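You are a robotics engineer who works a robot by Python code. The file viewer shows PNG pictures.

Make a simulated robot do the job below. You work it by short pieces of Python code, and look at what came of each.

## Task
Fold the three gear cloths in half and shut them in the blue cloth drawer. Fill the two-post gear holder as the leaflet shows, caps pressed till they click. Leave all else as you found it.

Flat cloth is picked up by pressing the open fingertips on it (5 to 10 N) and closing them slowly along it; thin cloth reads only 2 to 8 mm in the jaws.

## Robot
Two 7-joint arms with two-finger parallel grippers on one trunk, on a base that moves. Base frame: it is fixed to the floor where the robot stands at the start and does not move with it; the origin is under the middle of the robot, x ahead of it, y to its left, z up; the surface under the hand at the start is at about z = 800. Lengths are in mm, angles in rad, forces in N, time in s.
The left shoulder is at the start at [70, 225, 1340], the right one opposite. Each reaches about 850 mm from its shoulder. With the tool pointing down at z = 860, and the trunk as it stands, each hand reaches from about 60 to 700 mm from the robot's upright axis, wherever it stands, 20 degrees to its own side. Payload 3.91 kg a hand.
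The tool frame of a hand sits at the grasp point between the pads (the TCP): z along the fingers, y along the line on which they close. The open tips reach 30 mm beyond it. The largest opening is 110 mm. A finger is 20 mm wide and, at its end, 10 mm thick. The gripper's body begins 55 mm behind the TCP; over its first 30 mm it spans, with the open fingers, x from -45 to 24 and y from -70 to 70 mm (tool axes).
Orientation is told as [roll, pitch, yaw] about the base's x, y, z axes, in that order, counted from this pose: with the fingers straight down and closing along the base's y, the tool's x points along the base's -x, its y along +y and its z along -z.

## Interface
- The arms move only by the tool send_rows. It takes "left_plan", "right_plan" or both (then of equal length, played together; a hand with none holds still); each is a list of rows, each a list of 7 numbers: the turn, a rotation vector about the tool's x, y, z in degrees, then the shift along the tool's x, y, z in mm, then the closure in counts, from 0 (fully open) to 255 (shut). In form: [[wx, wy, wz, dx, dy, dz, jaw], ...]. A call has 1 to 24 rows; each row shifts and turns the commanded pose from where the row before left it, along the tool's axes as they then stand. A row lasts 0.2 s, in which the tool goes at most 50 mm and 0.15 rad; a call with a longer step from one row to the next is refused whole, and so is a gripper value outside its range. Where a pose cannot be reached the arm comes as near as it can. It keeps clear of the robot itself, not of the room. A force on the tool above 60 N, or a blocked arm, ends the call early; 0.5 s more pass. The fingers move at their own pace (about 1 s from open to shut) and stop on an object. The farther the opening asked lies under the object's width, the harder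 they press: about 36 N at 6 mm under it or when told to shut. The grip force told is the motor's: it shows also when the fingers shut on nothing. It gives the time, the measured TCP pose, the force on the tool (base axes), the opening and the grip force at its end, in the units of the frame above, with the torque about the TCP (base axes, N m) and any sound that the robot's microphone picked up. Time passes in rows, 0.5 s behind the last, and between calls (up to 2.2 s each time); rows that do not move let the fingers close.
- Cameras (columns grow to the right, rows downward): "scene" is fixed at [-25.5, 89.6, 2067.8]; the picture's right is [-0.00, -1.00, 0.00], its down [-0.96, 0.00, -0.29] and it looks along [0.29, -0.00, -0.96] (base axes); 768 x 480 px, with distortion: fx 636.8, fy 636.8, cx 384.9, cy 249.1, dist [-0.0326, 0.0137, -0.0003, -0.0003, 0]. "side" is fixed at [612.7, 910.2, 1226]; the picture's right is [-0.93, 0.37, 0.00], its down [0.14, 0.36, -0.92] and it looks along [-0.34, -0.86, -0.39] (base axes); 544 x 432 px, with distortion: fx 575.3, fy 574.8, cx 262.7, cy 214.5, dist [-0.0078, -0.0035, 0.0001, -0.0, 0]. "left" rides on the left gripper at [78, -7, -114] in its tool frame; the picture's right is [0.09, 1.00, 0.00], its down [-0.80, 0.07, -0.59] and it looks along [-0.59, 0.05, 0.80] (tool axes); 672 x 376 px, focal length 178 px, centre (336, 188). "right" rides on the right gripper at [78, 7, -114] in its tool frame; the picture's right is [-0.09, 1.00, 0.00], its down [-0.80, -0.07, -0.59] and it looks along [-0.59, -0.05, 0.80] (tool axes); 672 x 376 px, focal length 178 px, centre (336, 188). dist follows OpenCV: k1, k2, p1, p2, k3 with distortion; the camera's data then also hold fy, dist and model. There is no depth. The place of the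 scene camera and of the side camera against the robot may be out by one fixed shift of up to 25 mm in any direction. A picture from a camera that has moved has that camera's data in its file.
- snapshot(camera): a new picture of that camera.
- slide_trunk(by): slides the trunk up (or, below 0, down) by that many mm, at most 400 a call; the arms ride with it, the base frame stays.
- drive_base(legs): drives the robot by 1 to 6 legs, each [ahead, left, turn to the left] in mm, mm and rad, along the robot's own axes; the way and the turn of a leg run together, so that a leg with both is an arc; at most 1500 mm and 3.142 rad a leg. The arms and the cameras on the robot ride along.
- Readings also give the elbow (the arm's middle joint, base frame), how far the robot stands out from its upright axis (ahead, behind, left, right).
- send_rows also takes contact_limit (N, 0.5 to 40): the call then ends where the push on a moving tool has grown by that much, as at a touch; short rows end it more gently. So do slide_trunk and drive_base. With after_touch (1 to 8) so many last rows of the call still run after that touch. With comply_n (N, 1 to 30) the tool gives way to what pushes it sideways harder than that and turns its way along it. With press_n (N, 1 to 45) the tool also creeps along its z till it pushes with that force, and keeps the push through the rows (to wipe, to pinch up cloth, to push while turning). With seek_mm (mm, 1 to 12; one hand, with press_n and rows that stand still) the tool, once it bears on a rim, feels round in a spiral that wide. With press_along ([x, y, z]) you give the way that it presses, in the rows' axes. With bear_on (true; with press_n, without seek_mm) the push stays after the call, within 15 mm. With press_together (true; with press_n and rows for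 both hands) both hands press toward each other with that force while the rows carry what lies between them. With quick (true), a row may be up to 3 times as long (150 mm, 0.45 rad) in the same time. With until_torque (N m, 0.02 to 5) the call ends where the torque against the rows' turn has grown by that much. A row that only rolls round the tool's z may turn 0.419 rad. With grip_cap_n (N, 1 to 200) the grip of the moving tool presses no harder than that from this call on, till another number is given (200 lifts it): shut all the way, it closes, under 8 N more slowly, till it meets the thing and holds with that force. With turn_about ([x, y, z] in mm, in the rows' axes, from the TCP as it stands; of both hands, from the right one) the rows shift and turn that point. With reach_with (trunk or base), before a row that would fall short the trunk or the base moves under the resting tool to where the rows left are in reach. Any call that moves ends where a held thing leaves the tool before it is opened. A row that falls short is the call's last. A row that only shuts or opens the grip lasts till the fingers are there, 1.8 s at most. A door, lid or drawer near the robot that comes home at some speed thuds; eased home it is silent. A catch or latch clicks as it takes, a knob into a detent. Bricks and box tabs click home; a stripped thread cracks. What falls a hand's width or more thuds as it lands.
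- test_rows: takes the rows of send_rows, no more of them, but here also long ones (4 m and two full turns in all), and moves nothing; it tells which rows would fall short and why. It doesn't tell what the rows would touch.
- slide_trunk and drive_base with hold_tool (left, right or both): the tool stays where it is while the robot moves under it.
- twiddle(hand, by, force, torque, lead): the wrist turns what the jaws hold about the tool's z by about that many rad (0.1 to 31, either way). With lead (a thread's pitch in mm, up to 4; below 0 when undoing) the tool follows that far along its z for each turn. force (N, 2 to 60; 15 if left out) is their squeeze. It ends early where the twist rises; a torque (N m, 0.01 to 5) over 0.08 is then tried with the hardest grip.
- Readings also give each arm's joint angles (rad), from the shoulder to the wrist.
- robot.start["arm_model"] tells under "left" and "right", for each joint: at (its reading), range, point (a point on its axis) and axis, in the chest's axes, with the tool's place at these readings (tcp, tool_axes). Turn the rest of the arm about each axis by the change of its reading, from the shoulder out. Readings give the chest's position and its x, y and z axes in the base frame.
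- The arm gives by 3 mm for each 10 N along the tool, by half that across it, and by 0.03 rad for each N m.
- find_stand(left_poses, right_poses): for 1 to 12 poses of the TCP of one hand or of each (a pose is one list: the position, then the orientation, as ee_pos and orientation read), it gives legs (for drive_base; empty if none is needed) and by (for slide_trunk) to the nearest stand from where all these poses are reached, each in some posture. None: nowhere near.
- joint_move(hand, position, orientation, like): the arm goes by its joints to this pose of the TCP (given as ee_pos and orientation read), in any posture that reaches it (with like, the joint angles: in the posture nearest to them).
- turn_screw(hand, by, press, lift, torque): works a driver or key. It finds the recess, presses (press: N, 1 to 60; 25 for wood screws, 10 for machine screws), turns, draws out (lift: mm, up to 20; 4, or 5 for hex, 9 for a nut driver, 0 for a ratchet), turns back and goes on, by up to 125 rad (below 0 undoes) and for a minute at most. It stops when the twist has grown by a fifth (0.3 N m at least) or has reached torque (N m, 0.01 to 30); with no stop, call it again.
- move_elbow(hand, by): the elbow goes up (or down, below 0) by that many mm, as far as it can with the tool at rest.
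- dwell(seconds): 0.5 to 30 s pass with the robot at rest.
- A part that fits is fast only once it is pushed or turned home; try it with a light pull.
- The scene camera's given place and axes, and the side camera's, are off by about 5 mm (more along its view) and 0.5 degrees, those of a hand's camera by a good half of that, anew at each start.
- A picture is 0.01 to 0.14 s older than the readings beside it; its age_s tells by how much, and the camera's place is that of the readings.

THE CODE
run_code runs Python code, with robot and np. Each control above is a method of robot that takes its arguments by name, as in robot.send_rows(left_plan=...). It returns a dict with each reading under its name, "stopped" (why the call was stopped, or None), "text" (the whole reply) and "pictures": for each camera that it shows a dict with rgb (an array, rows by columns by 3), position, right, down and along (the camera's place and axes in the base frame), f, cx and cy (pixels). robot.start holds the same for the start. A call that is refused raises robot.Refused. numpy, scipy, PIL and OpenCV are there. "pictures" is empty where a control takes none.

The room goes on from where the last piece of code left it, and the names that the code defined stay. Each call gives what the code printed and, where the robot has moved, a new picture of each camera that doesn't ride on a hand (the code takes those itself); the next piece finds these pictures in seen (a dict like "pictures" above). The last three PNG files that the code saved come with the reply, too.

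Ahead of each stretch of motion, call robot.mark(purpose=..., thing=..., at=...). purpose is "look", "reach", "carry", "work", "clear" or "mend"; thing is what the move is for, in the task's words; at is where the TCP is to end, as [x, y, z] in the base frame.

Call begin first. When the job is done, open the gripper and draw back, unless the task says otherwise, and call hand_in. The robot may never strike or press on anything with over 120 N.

Request:
begin()

```text
The code runs in /workdir/runs/start0.
clock: 0.0
left_ee_pos: [338.7, 509.5, 894.2]
left_orientation: [-0.002, 0.002, 0.0]
left_force: [0.0, 0.0, 0.0]
left_moment: [0.0, 0.0, 0.0]
left_width: 110.0
left_grip_force: 0.1
left_joint angles: [0.042, 0.012, 0.857, 1.716, -0.124, -1.752, -0.735]
left_elbow: [96.0, 244.0, 1041.0]
right_ee_pos: [307.8, 10.9, 881.9]
right_orientation: [0.0, 0.002, 0.0]
right_force: [0.0, 0.0, 0.0]
right_moment: [0.0, 0.0, 0.0]
right_width: 110.0
right_grip_force: 0.0
right_joint angles: [0.967, 0.241, -1.607, 1.71, -1.463, -0.607, 3.018]
right_elbow: [313.0, -277.0, 1171.0]
trunk travel left (down, up): [-835.0, 105.0]
robot x, y, heading: [-0.4, 0.0, 0.002]
stands out: [410.0, 260.0, 580.0, 330.0]
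chest position: [4.0, 1.8, 1339.7]
chest axes: [[1.0, 0.0, -0.003], [0.0, 1.0, -0.0014], [0.003, 0.0014, 1.0]]
at 0 s; pictures: scene, side
```

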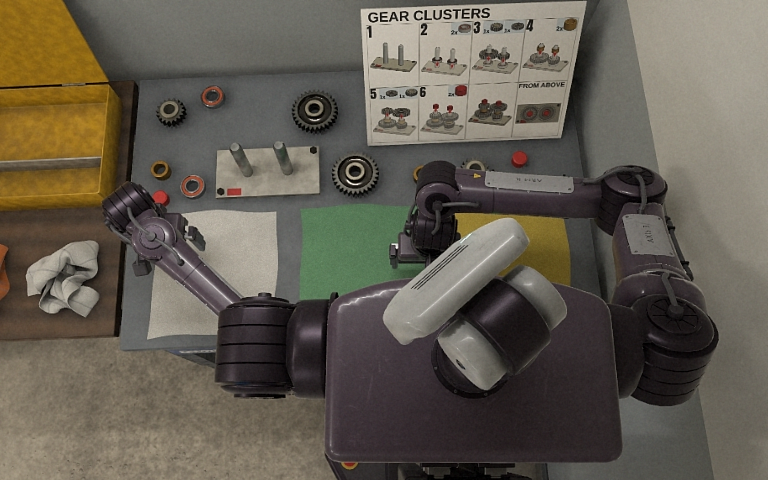

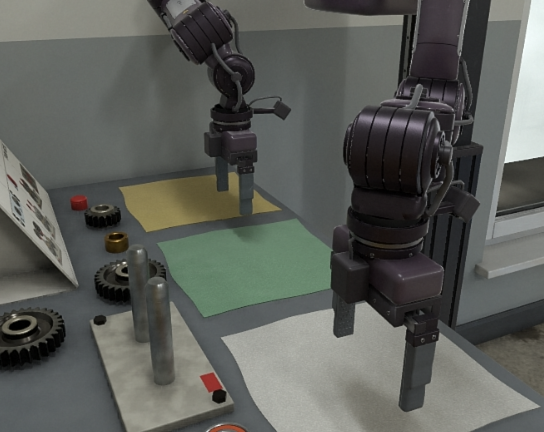

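```python
from PIL import Image
import cv2, json
S=robot.start
print(S.keys())
print(S['arm_model'])
def save(name,rgb,crop=None,k=1):
    im=Image.fromarray(rgb)
    if crop: im=im.crop(crop)
    if k!=1: im=im.resize((int(im.width*k),int(im.height*k)),Image.LANCZOS)
    im.save(name)
r=robot.snapshot(camera='left'); print(r.keys()); L0=r['pictures']['left']; print({k:v for k,v in L0.items() if k!='rgb'})
R0=robot.snapshot(camera='right')['pictures']['right']
save('a.png',S['pictures']['scene']['rgb'],(350,0,600,155),5)
save('b.png',L0['rgb'],k=2); save('c.png',R0['rgb'],k=2)
print({k:v for k,v in S['pictures']['scene'].items() if k!='rgb'})
```

```text
dict_keys(['stopped', 'text', 'clock', 'left_ee_pos', 'left_orientation', 'left_force', 'left_moment', 'left_width', 'left_grip_force', 'left_joint angles', 'left_elbow', 'right_ee_pos', 'right_orientation', 'right_force', 'right_moment', 'right_width', 'right_grip_force', 'right_joint angles', 'right_elbow', 'trunk travel left (down, up)', 'robot x, y, heading', 'stands out', 'chest position', 'chest axes', 'pictures', 'arm_model'])
{'left': {'at': [0.04154, 0.01222, 0.85678, 1.71548, -0.12339, -1.75196, -0.73496], 'range': [[-1.15192, 2.96706], [-0.40143, 2.56563], [-2.56563, 2.56563], [0.03491, 2.51327], [-1.46608, 1.46608], [-2.00713, 2.00713], [-3.00197, 3.00197]], 'point': [[66.0, 153.2, 0.6], [66.0, 223.2, 0.7], [70.0, 224.4, -89.2], [92.4, 242.3, -298.2], [277.7, 457.3, -265.7], [332.4, 506.8, -251.9], [332.6, 506.9, -306.9]], 'axis': [[0.0, -1.0, -0.0014], [0.999, -0.0001, 0.0445], [-0.0445, -0.0135, 0.9989], [0.7553, -0.6549, 0.0248], [-0.1383, -0.1223, 0.9828], [0.6707, -0.7417, 0.0021], [-0.0047, -0.0015, 1.0]], 'slides': [False, False, False, False, False, False, False], 'tcp': [333.3, 507.1, -441.9], 'tool_axes':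 [[-1.0, -0.0002, -0.0047], [-0.0002, 1.0, 0.0015], [0.0047, 0.0015, -1.0]]}, 'right': {'at': [0.96639, 0.24138, -1.6078, 1.71095, -1.46224, -0.60755, 3.0168], 'range': [[-1.15192, 2.96706], [-0.40143, 2.56563], [-2.56563, 2.56563], [0.03491, 2.51327], [-1.46608, 1.46608], [-2.00713, 2.00713], [-3.00197, 3.00197]], 'point': [[66.0, -156.8, 0.2], [66.0, -226.8, 0.1], [138.0, -248.3, -49.4], [309.7, -278.9, -168.1], [343.8, 2.5, -204.0], [301.6, 8.0, -265.7], [301.9, 8.1, -320.7]], 'axis': [[0.0, -1.0, -0.0014], [-0.5659, 0.0011, -0.8245], [0.8006, -0.2383, -0.5498], [0.5728, 0.0348, 0.819], [0.8173, -0.1003, -0.5673], [0.1241, 0.9923, 0.0034], [0.0046, 0.0029, -1.0]], 'slides': [False, False, False, False, False, False, False], 'tcp': [302.5, 8.5, -455.7], 'tool_axes': [[-1.0, -0.0003, -0.0046], [-0.0003, 1.0, 0.0029], [0.0046, 0.0029, -1.0]]}}
dict_keys(['stopped', 'text', 'taken', 'pictures'])
{'position': array([ 260. ,  502.6, 1007.5]), 'right': array([-8.97e-02,  9.96e-01,  2.00e-04]), 'down': array([0.8022, 0.0721, 0.5928]), 'along': array([ 0.5904,  0.0533, -0.8054]), 'f': 178.2, 'cx': 336.0, 'cy': 188.0, 'age_s': 0.042}
{'position': array([ -25.5,   89.6, 2067.8]), 'right': array([-0.0011, -1.    ,  0.    ]), 'down': array([-0.9558,  0.0011, -0.2941]), 'along': array([ 2.941e-01, -3.000e-04, -9.558e-01]), 'f': 636.8, 'cx': 384.9, 'cy': 249.1, 'fy': 636.8, 'dist': array([-0.0326,  0.0137, -0.0003, -0.0003,  0.    ]), 'model': 'radial', 'age_s': 0.097}
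at 0 s; pictures: a.png, b.png, c.png
```

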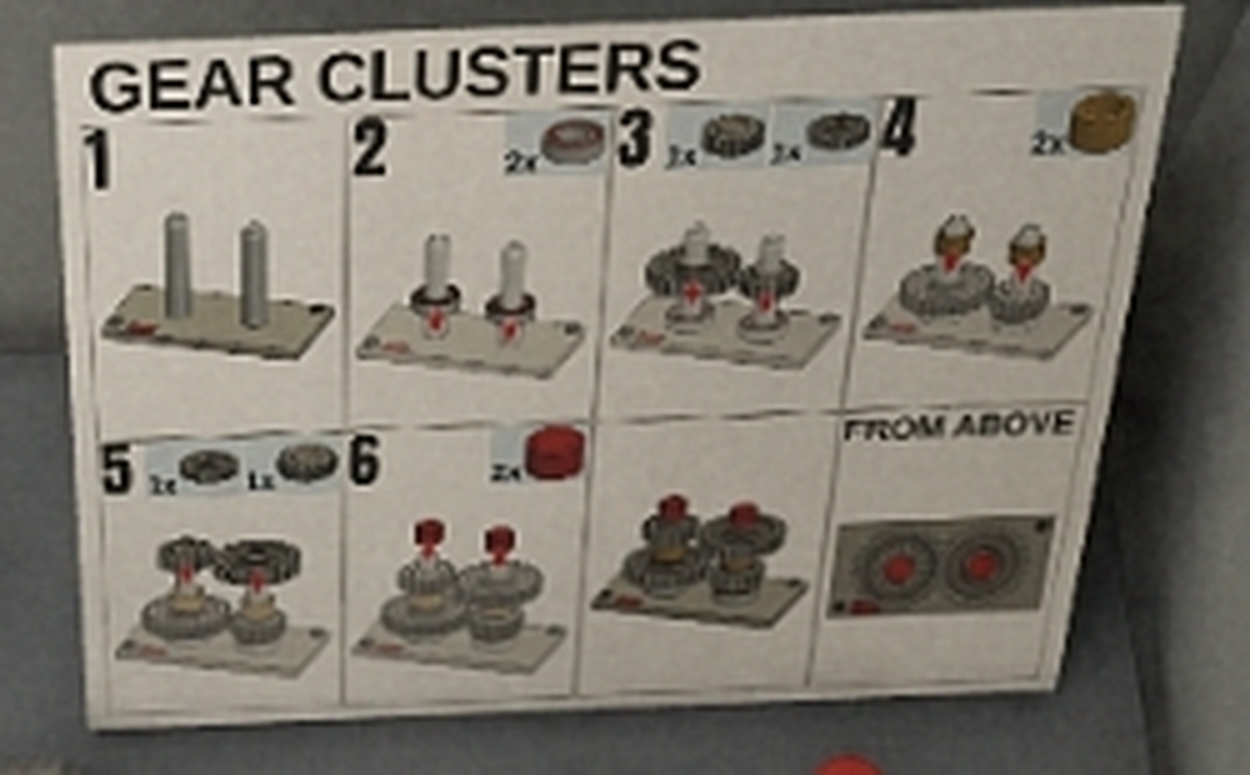

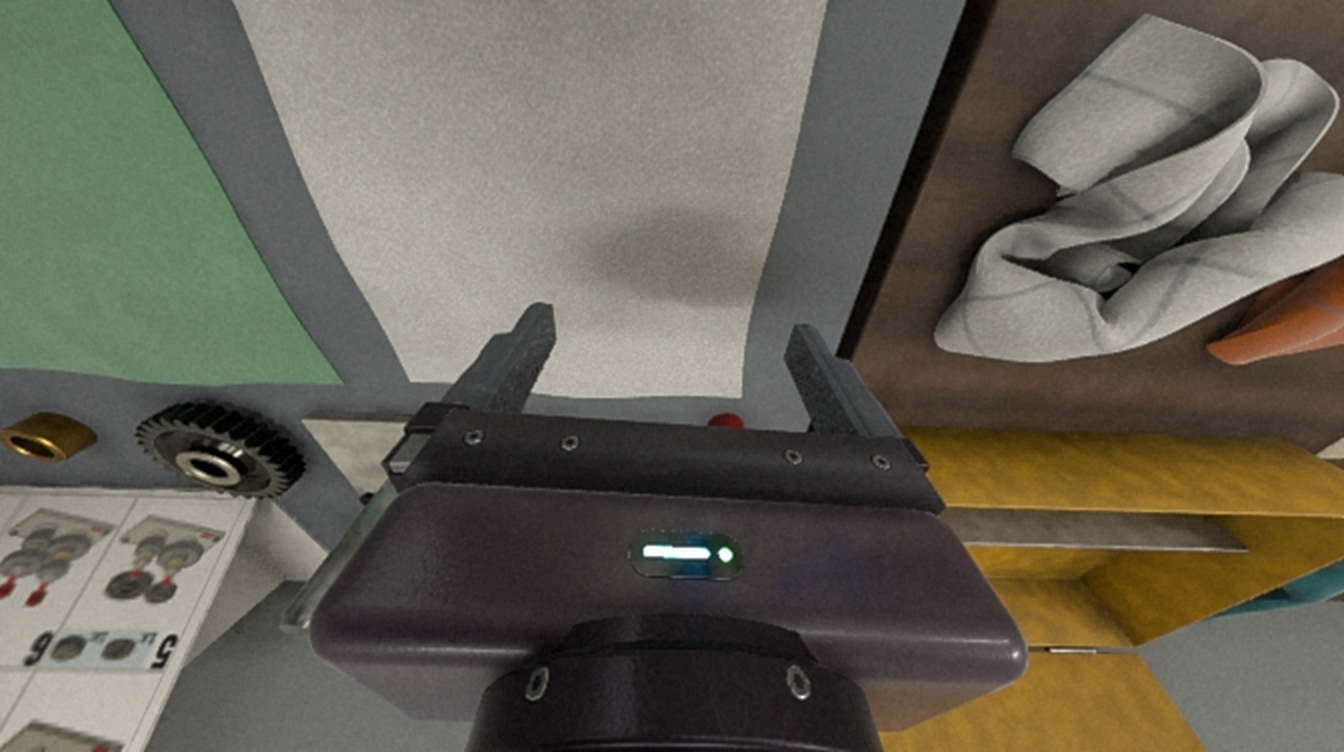

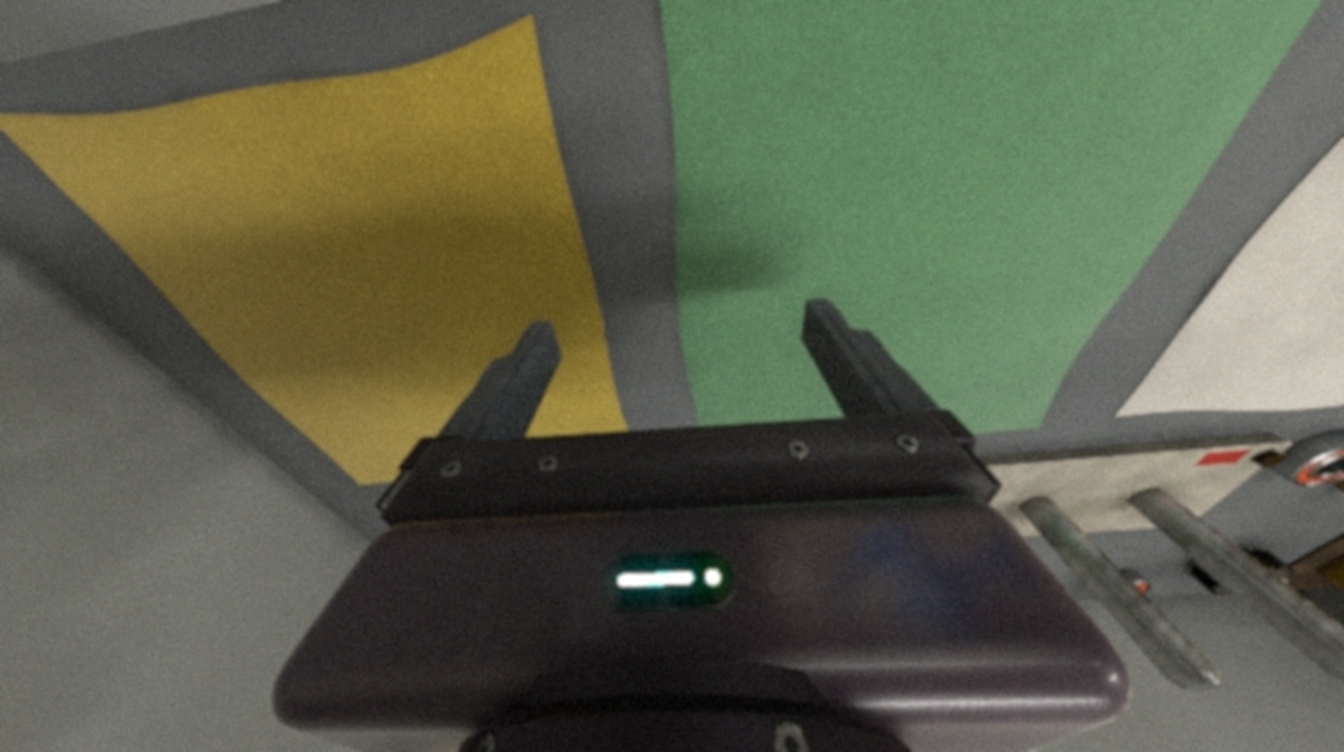

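```python
sc=S['pictures']['scene']; sd=S['pictures']['side']
save('a.png',sc['rgb'],(110,60,400,240),5)
save('b.png',sc['rgb'],(100,280,768,480),2.3)
save('c.png',sd['rgb'],None,2.5)
```

```text
at 0 s; pictures: a.png, b.png, c.png
```

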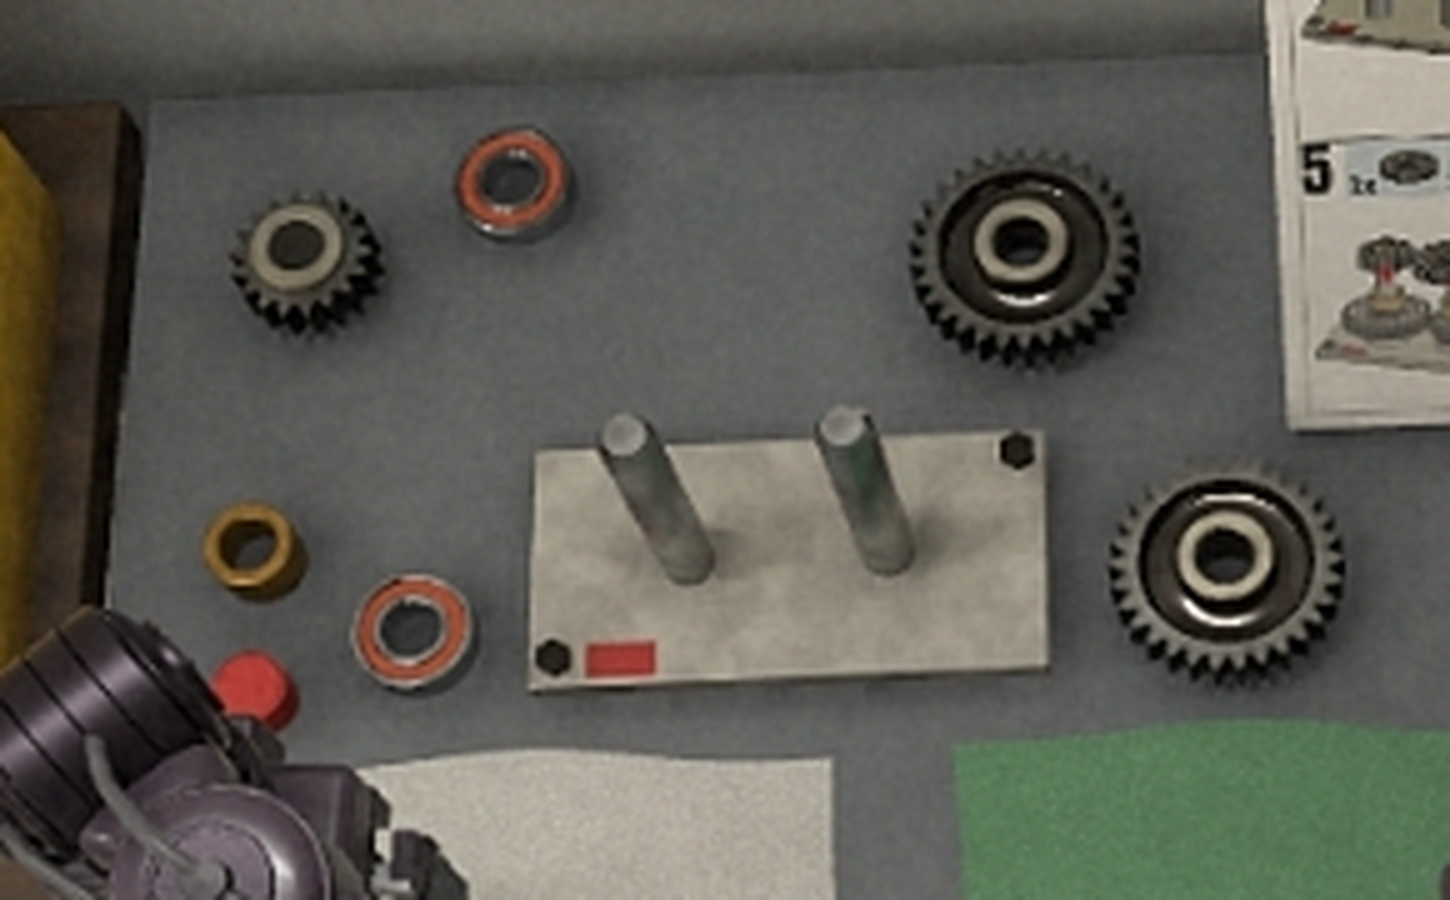

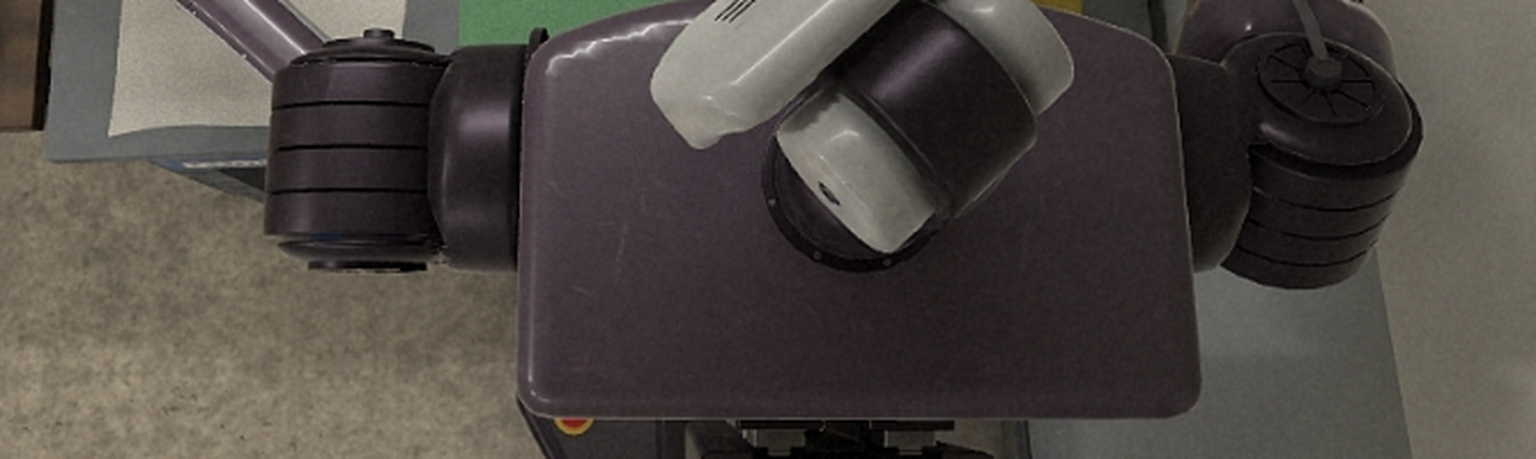

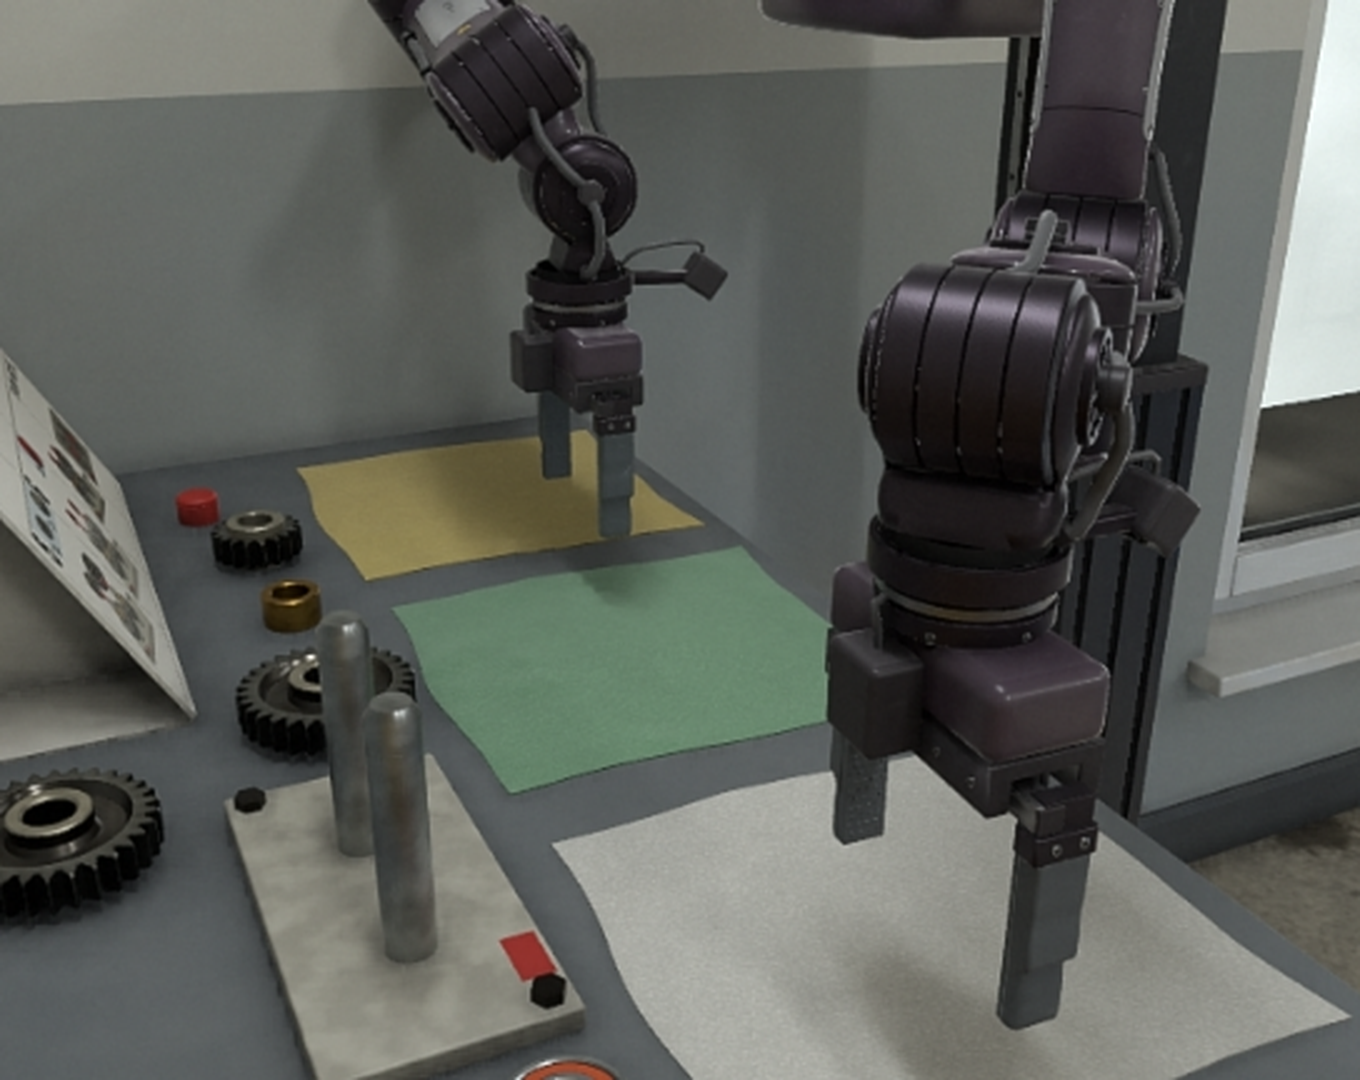

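```python
from scipy.spatial.transform import Rotation as Rot
np.set_printoptions(precision=1,suppress=True,linewidth=160)
def ray(c,u,v):
    fx=c['f']; fy=c.get('fy',fx)
    if 'dist' in c and c['dist'] is not None:
        K=np.array([[fx,0,c['cx']],[0,fy,c['cy']],[0,0,1.]])
        x,y=cv2.undistortPoints(np.array([[[u,v]]],float),K,np.array(c['dist'],float))[0,0]
    else: x,y=(u-c['cx'])/fx,(v-c['cy'])/fy
    d=np.array(c['right'])*x+np.array(c['down'])*y+np.array(c['along'])
    return np.array(c['position'],float),d/np.linalg.norm(d)
def onz(c,u,v,z=800):
    o,d=ray(c,u,v); return o+d*(z-o[2])/d[2]
def proj(c,P):
    P=np.atleast_2d(np.array(P,float))-np.array(c['position'])
    M=np.array([c['right'],c['down'],c['along']],float)
    Q=np.linalg.solve(M.T,P.T).T
    x=Q[:,0]/Q[:,2]; y=Q[:,1]/Q[:,2]
    if 'dist' in c and c['dist'] is not None:
        k1,k2,p1,p2,k3=c['dist']; r2=x*x+y*y; s=1+k1*r2+k2*r2**2+k3*r2**3
        x,y=x*s+2*p1*x*y+p2*(r2+2*x*x), y*s+p1*(r2+2*y*y)+2*p2*x*y
    return np.c_[c['cx']+c['f']*x,c['cy']+c.get('fy',c['f'])*y]
def tri(*obs):
    A=np.zeros((3,3));b=np.zeros(3);rs=[]
    for c,u,v in obs:
        o,d=ray(c,u,v);M=np.eye(3)-np.outer(d,d);A+=M;b+=M@o;rs.append((o,M))
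    P=np.linalg.solve(A,b);return P,[round(float(np.linalg.norm(M@(P-o))),1) for o,M in rs]
for n,p in dict(bench_fl=(120,350),bench_bl=(140,80),w_nl=(147,339),w_fr=(276,212),g_fl=(301,209),y_fr=(569,214),plate1=(216,198),plate2=(319,193),plate3=(319,146),plate4=(217,150),post1=(247.6,173),post2=(287,171),bench_br=(578,60),cab=(163,350),cab2=(215,367)).items():
    print(n,onz(sc,*p))
print(tri((sc,276.5,212),(sd,553/2.5,845/2.5)),tri((sc,301,209),(sd,513/2.5,793/2.5)),tri((sc,147,339),(sd,1350/2.5,1017/2.5)))
print(tri((sc,110+625/5,60+433/5),(sd,392/2.5,703/2.5)),tri((sc,110+843/5,60+425/5),(sd,342/2.5,620/2.5)))
print(tri((sc,110+620/5,60+659/5),(sd,526/2.5,956/2.5)))
save('a.png',sc['rgb'],(130,325,250,400),10)
```

```text
bench_fl [154.3 618.4 800. ]
bench_bl [769.1 647.9 800. ]
w_nl [176.4 566.4 800. ]
w_fr [447.3 320.3 800. ]
g_fl [454.  267.4 800. ]
y_fr [ 442.2 -302.2  800. ]
plate1 [479.4 450.6 800. ]
plate2 [490.5 230.2 800. ]
plate3 [601.5 233.5 800. ]
plate4 [592.4 457.3 800. ]
post1 [537.4 386.4 800. ]
post2 [541.9 301.1 800. ]
bench_br [ 820.3 -356.7  800. ]
cab [154.5 532.  800. ]
cab2 [121.1 425.3 800. ]
(array([440.6, 321.1, 802.5]), [6.0, 6.0]) (array([446.5, 269.2, 803.7]), [6.2, 6.2]) (array([170.7, 569.6, 806.2]), [7.2, 7.2])
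(array([527. , 384.6, 935.8]), [6.2, 6.2]) (array([531.1, 298.8, 935.5]), [5.4, 5.4])
(array([482.2, 411.7, 813.6]), [6.1, 6.1])
at 0 s; pictures: a.png
```

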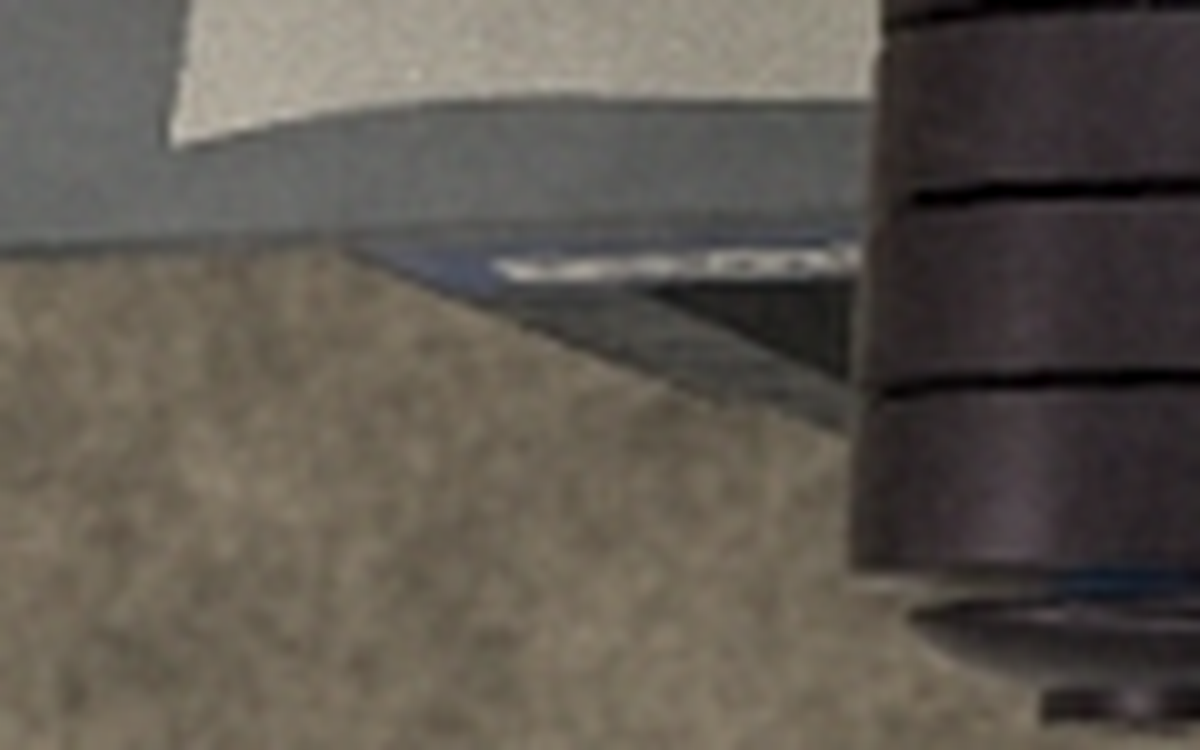

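```python
R0m=np.diag([-1.,1,-1])
def Rof(o): return Rot.from_euler('xyz',o).as_matrix()@R0m
def Oof(R): return Rot.from_matrix(R@R0m).as_euler('xyz')
ST=dict(S)
def upd(r):
    for k,v in r.items():
        if k not in('pictures',): ST[k]=v
    return r
def show(r=None):
    r=r or ST
    print('t',r.get('clock'),'stopped',r.get('stopped'),'base',r.get('robot x, y, heading'),'chest',r.get('chest position'))
    for h in('left','right'):
        print(h,r[h+'_ee_pos'],[float(x) for x in r[h+'_orientation']],'F',r[h+'_force'],'w',r[h+'_width'],'g',r[h+'_grip_force'],'q',[float(x) for x in r[h+'_joint angles']],'el',r[h+'_elbow'])
def snap(c): return robot.snapshot(camera=c)['pictures'][c]
robot.mark(purpose='reach',thing='blue cloth drawer',at=[10,740,894])
r=upd(robot.drive_base(legs=[[-330,230,0]])); print(r['text'])
L1=snap('left');R1=snap('right')
save('b.png',L1['rgb'],k=2); save('c.png',R1['rgb'],k=2)
```

```text
clock: 3.0
left_ee_pos: [11.6, 739.5, 894.1]
left_orientation: [-0.004, 0.002, -0.004]
left_force: [1.2, 0.4, 0.9]
left_moment: [-0.06, 0.15, 0.25]
left_width: 110.0
left_grip_force: 0.1
left_joint angles: [0.042, 0.012, 0.857, 1.714, -0.124, -1.752, -0.735]
left_elbow: [-231.0, 474.0, 1041.0]
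right_ee_pos: [-21.1, 241.2, 882.1]
right_orientation: [-0.002, 0.002, -0.002]
right_force: [0.6, -1.8, -1.9]
right_moment: [0.24, 0.08, -0.02]
right_width: 110.0
right_grip_force: 0.1
right_joint angles: [0.967, 0.239, -1.607, 1.71, -1.464, -0.607, 3.018]
right_elbow: [-16.0, -47.0, 1171.0]
trunk travel left (down, up): [-835.0, 105.0]
robot x, y, heading: [-325.2, 232.0, -0.005]
stands out: [410.0, 260.0, 580.0, 330.0]
chest position: [-324.8, 233.0, 1339.7]
chest axes: [[1.0, -0.0032, -0.0023], [0.0032, 1.0, -0.0019], [0.0024, 0.0019, 1.0]]
at 3 s; pictures: scene, side, b.png, c.png
```

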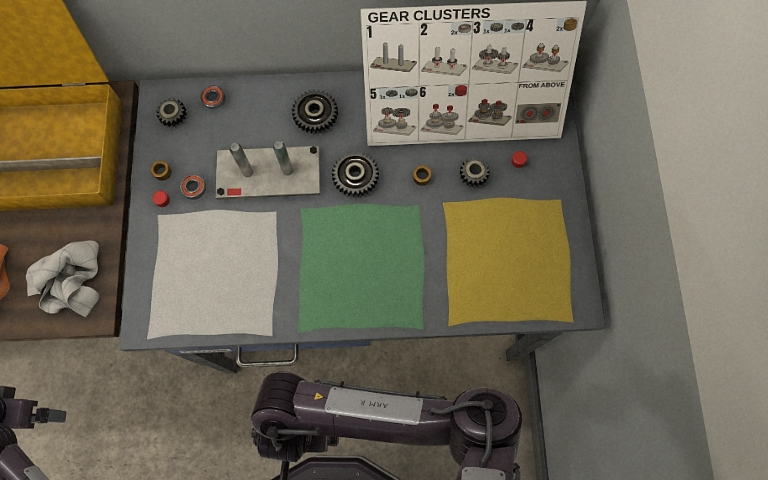

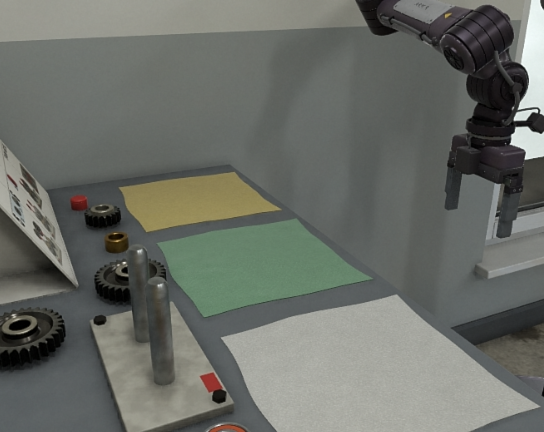

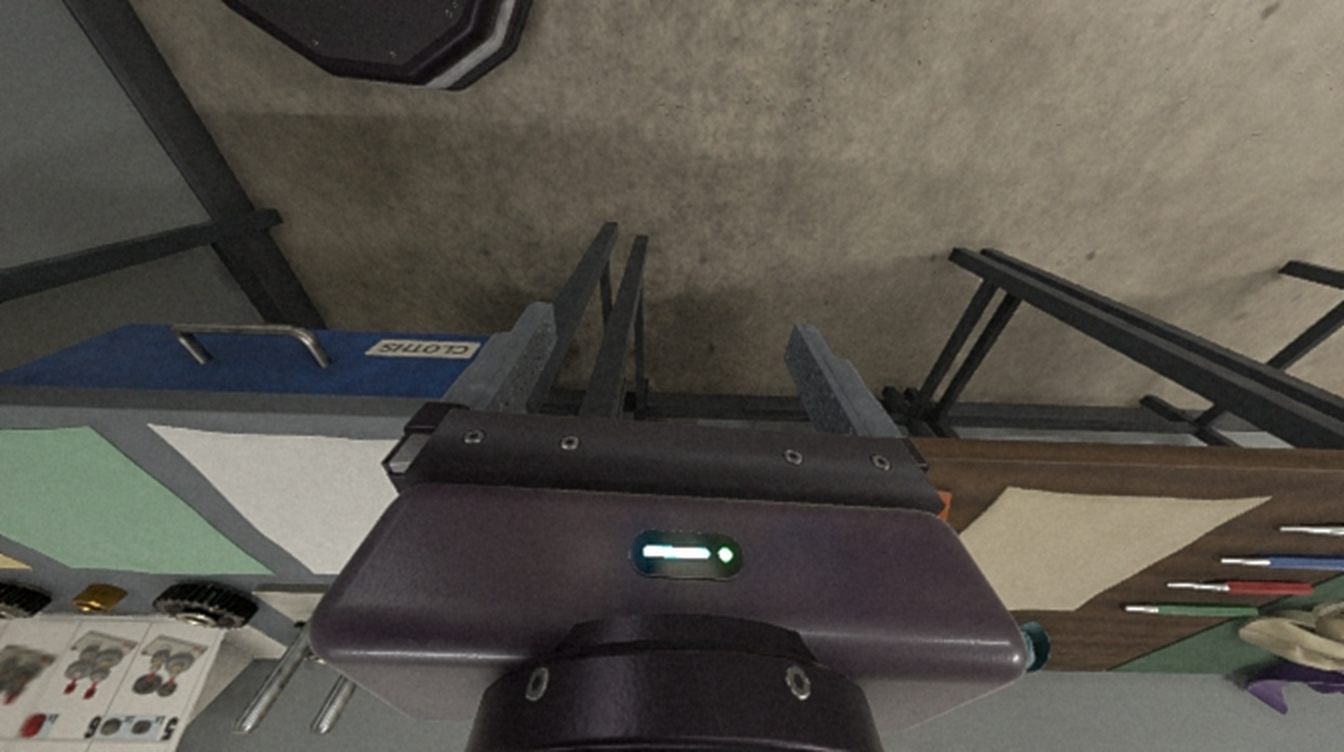

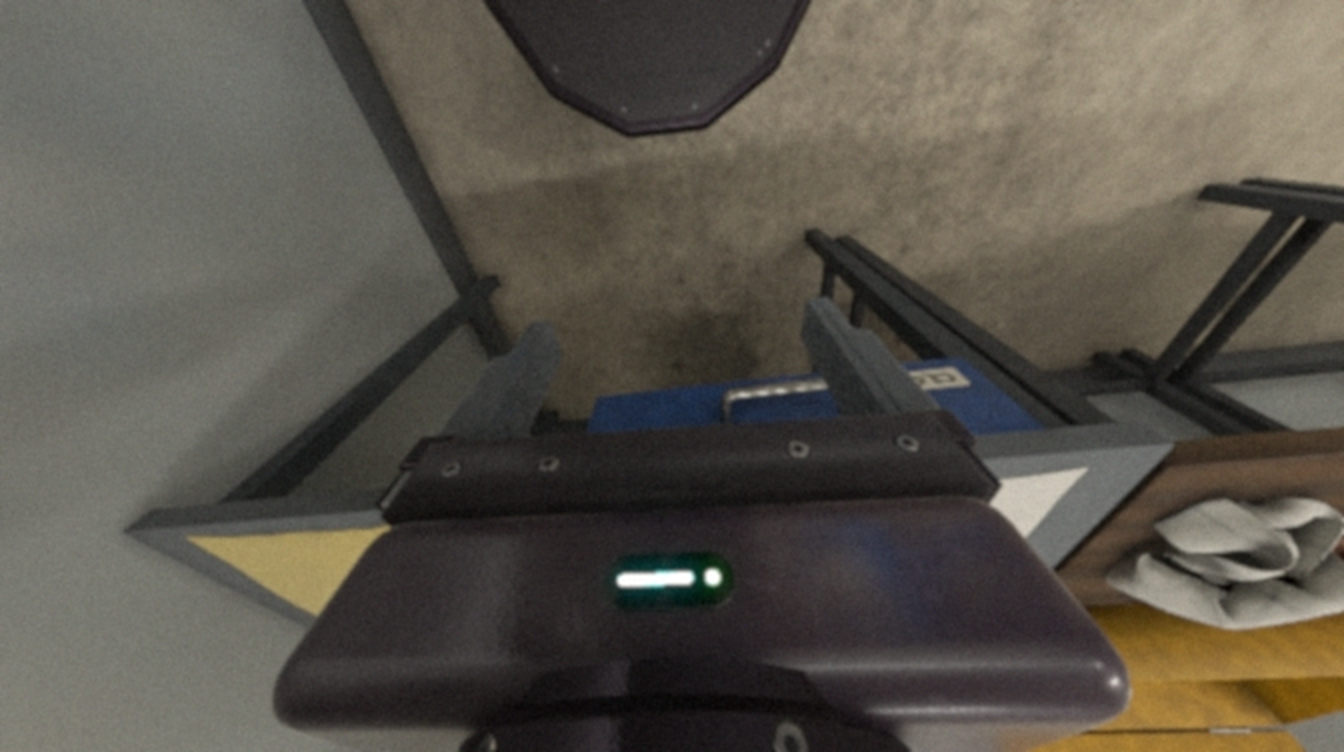

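```python
SC1=seen['scene']; SD1=seen['side']
save('a.png',SC1['rgb'],(130,320,400,390),5)
save('b.png',L1['rgb'],(0,140,280,300),5); save('c.png',R1['rgb'],(280,160,600,270),4.5)
```

```text
at 3 s; pictures: a.png, b.png, c.png
```

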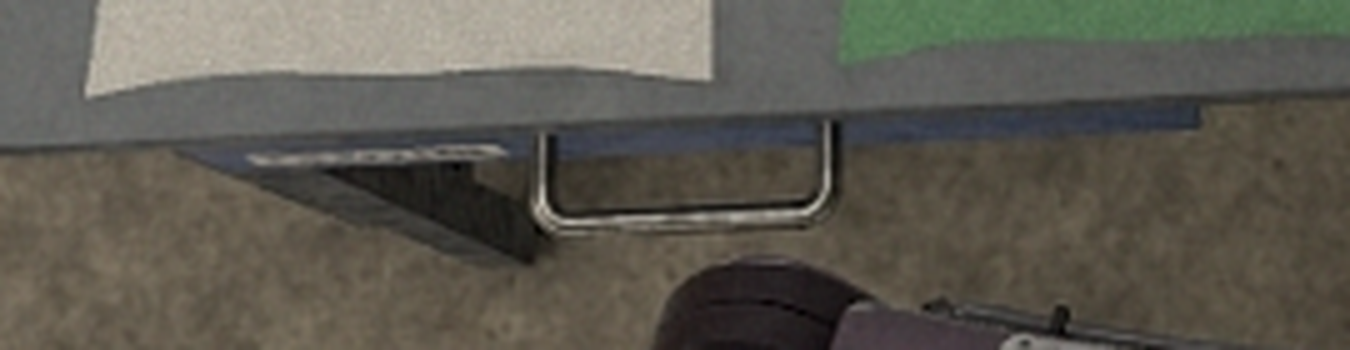

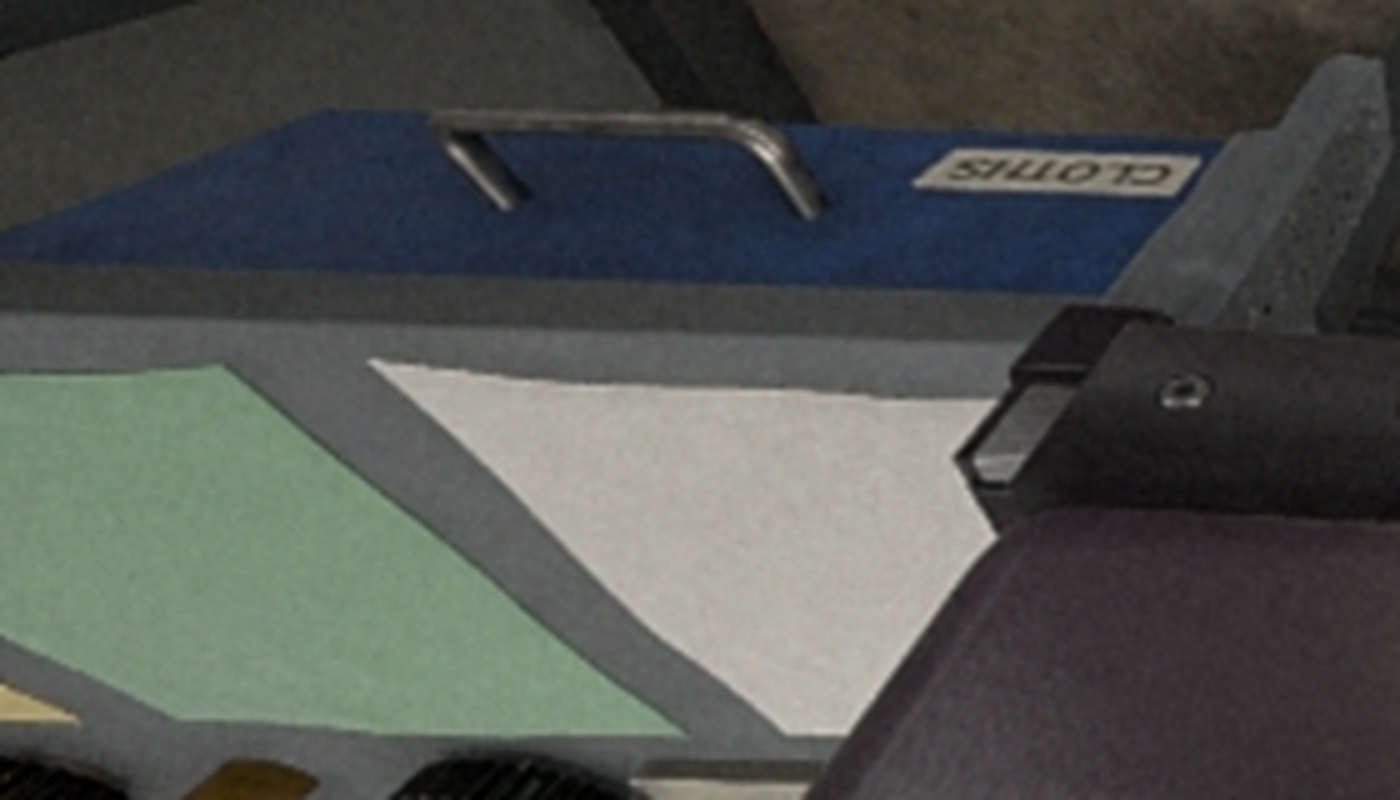

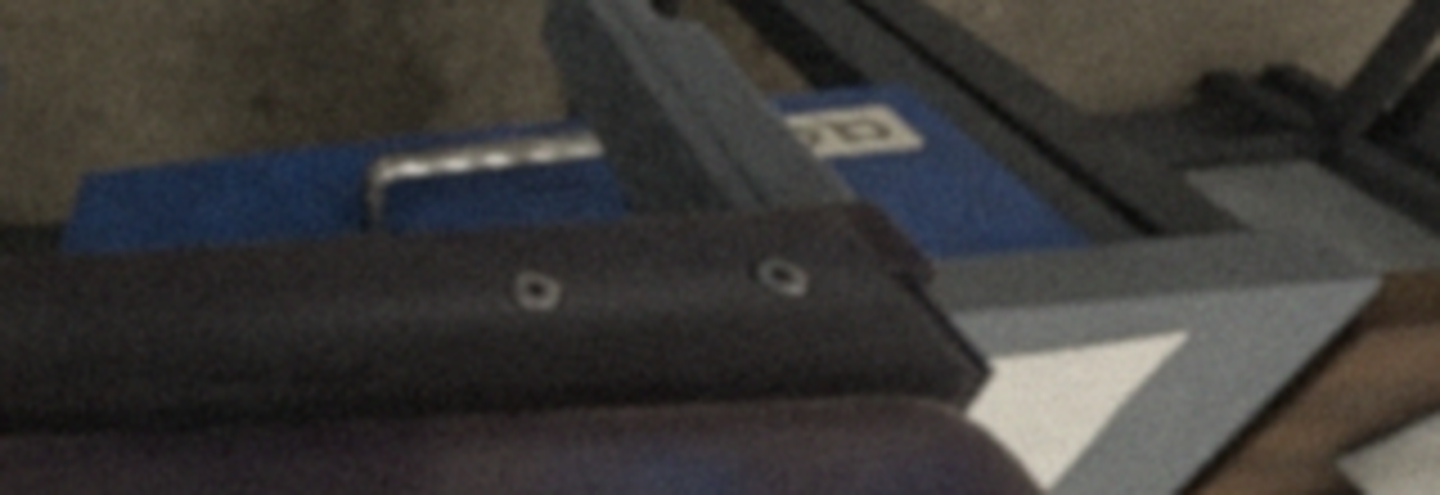

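```python
save('a.png',SC1['rgb'],(130,190,430,350),5)
save('b.png',SC1['rgb'],(320,130,620,350),5)
save('c.png',SD1['rgb'],(0,140,544,432),2.8)
```

```text
at 3 s; pictures: a.png, b.png, c.png
```

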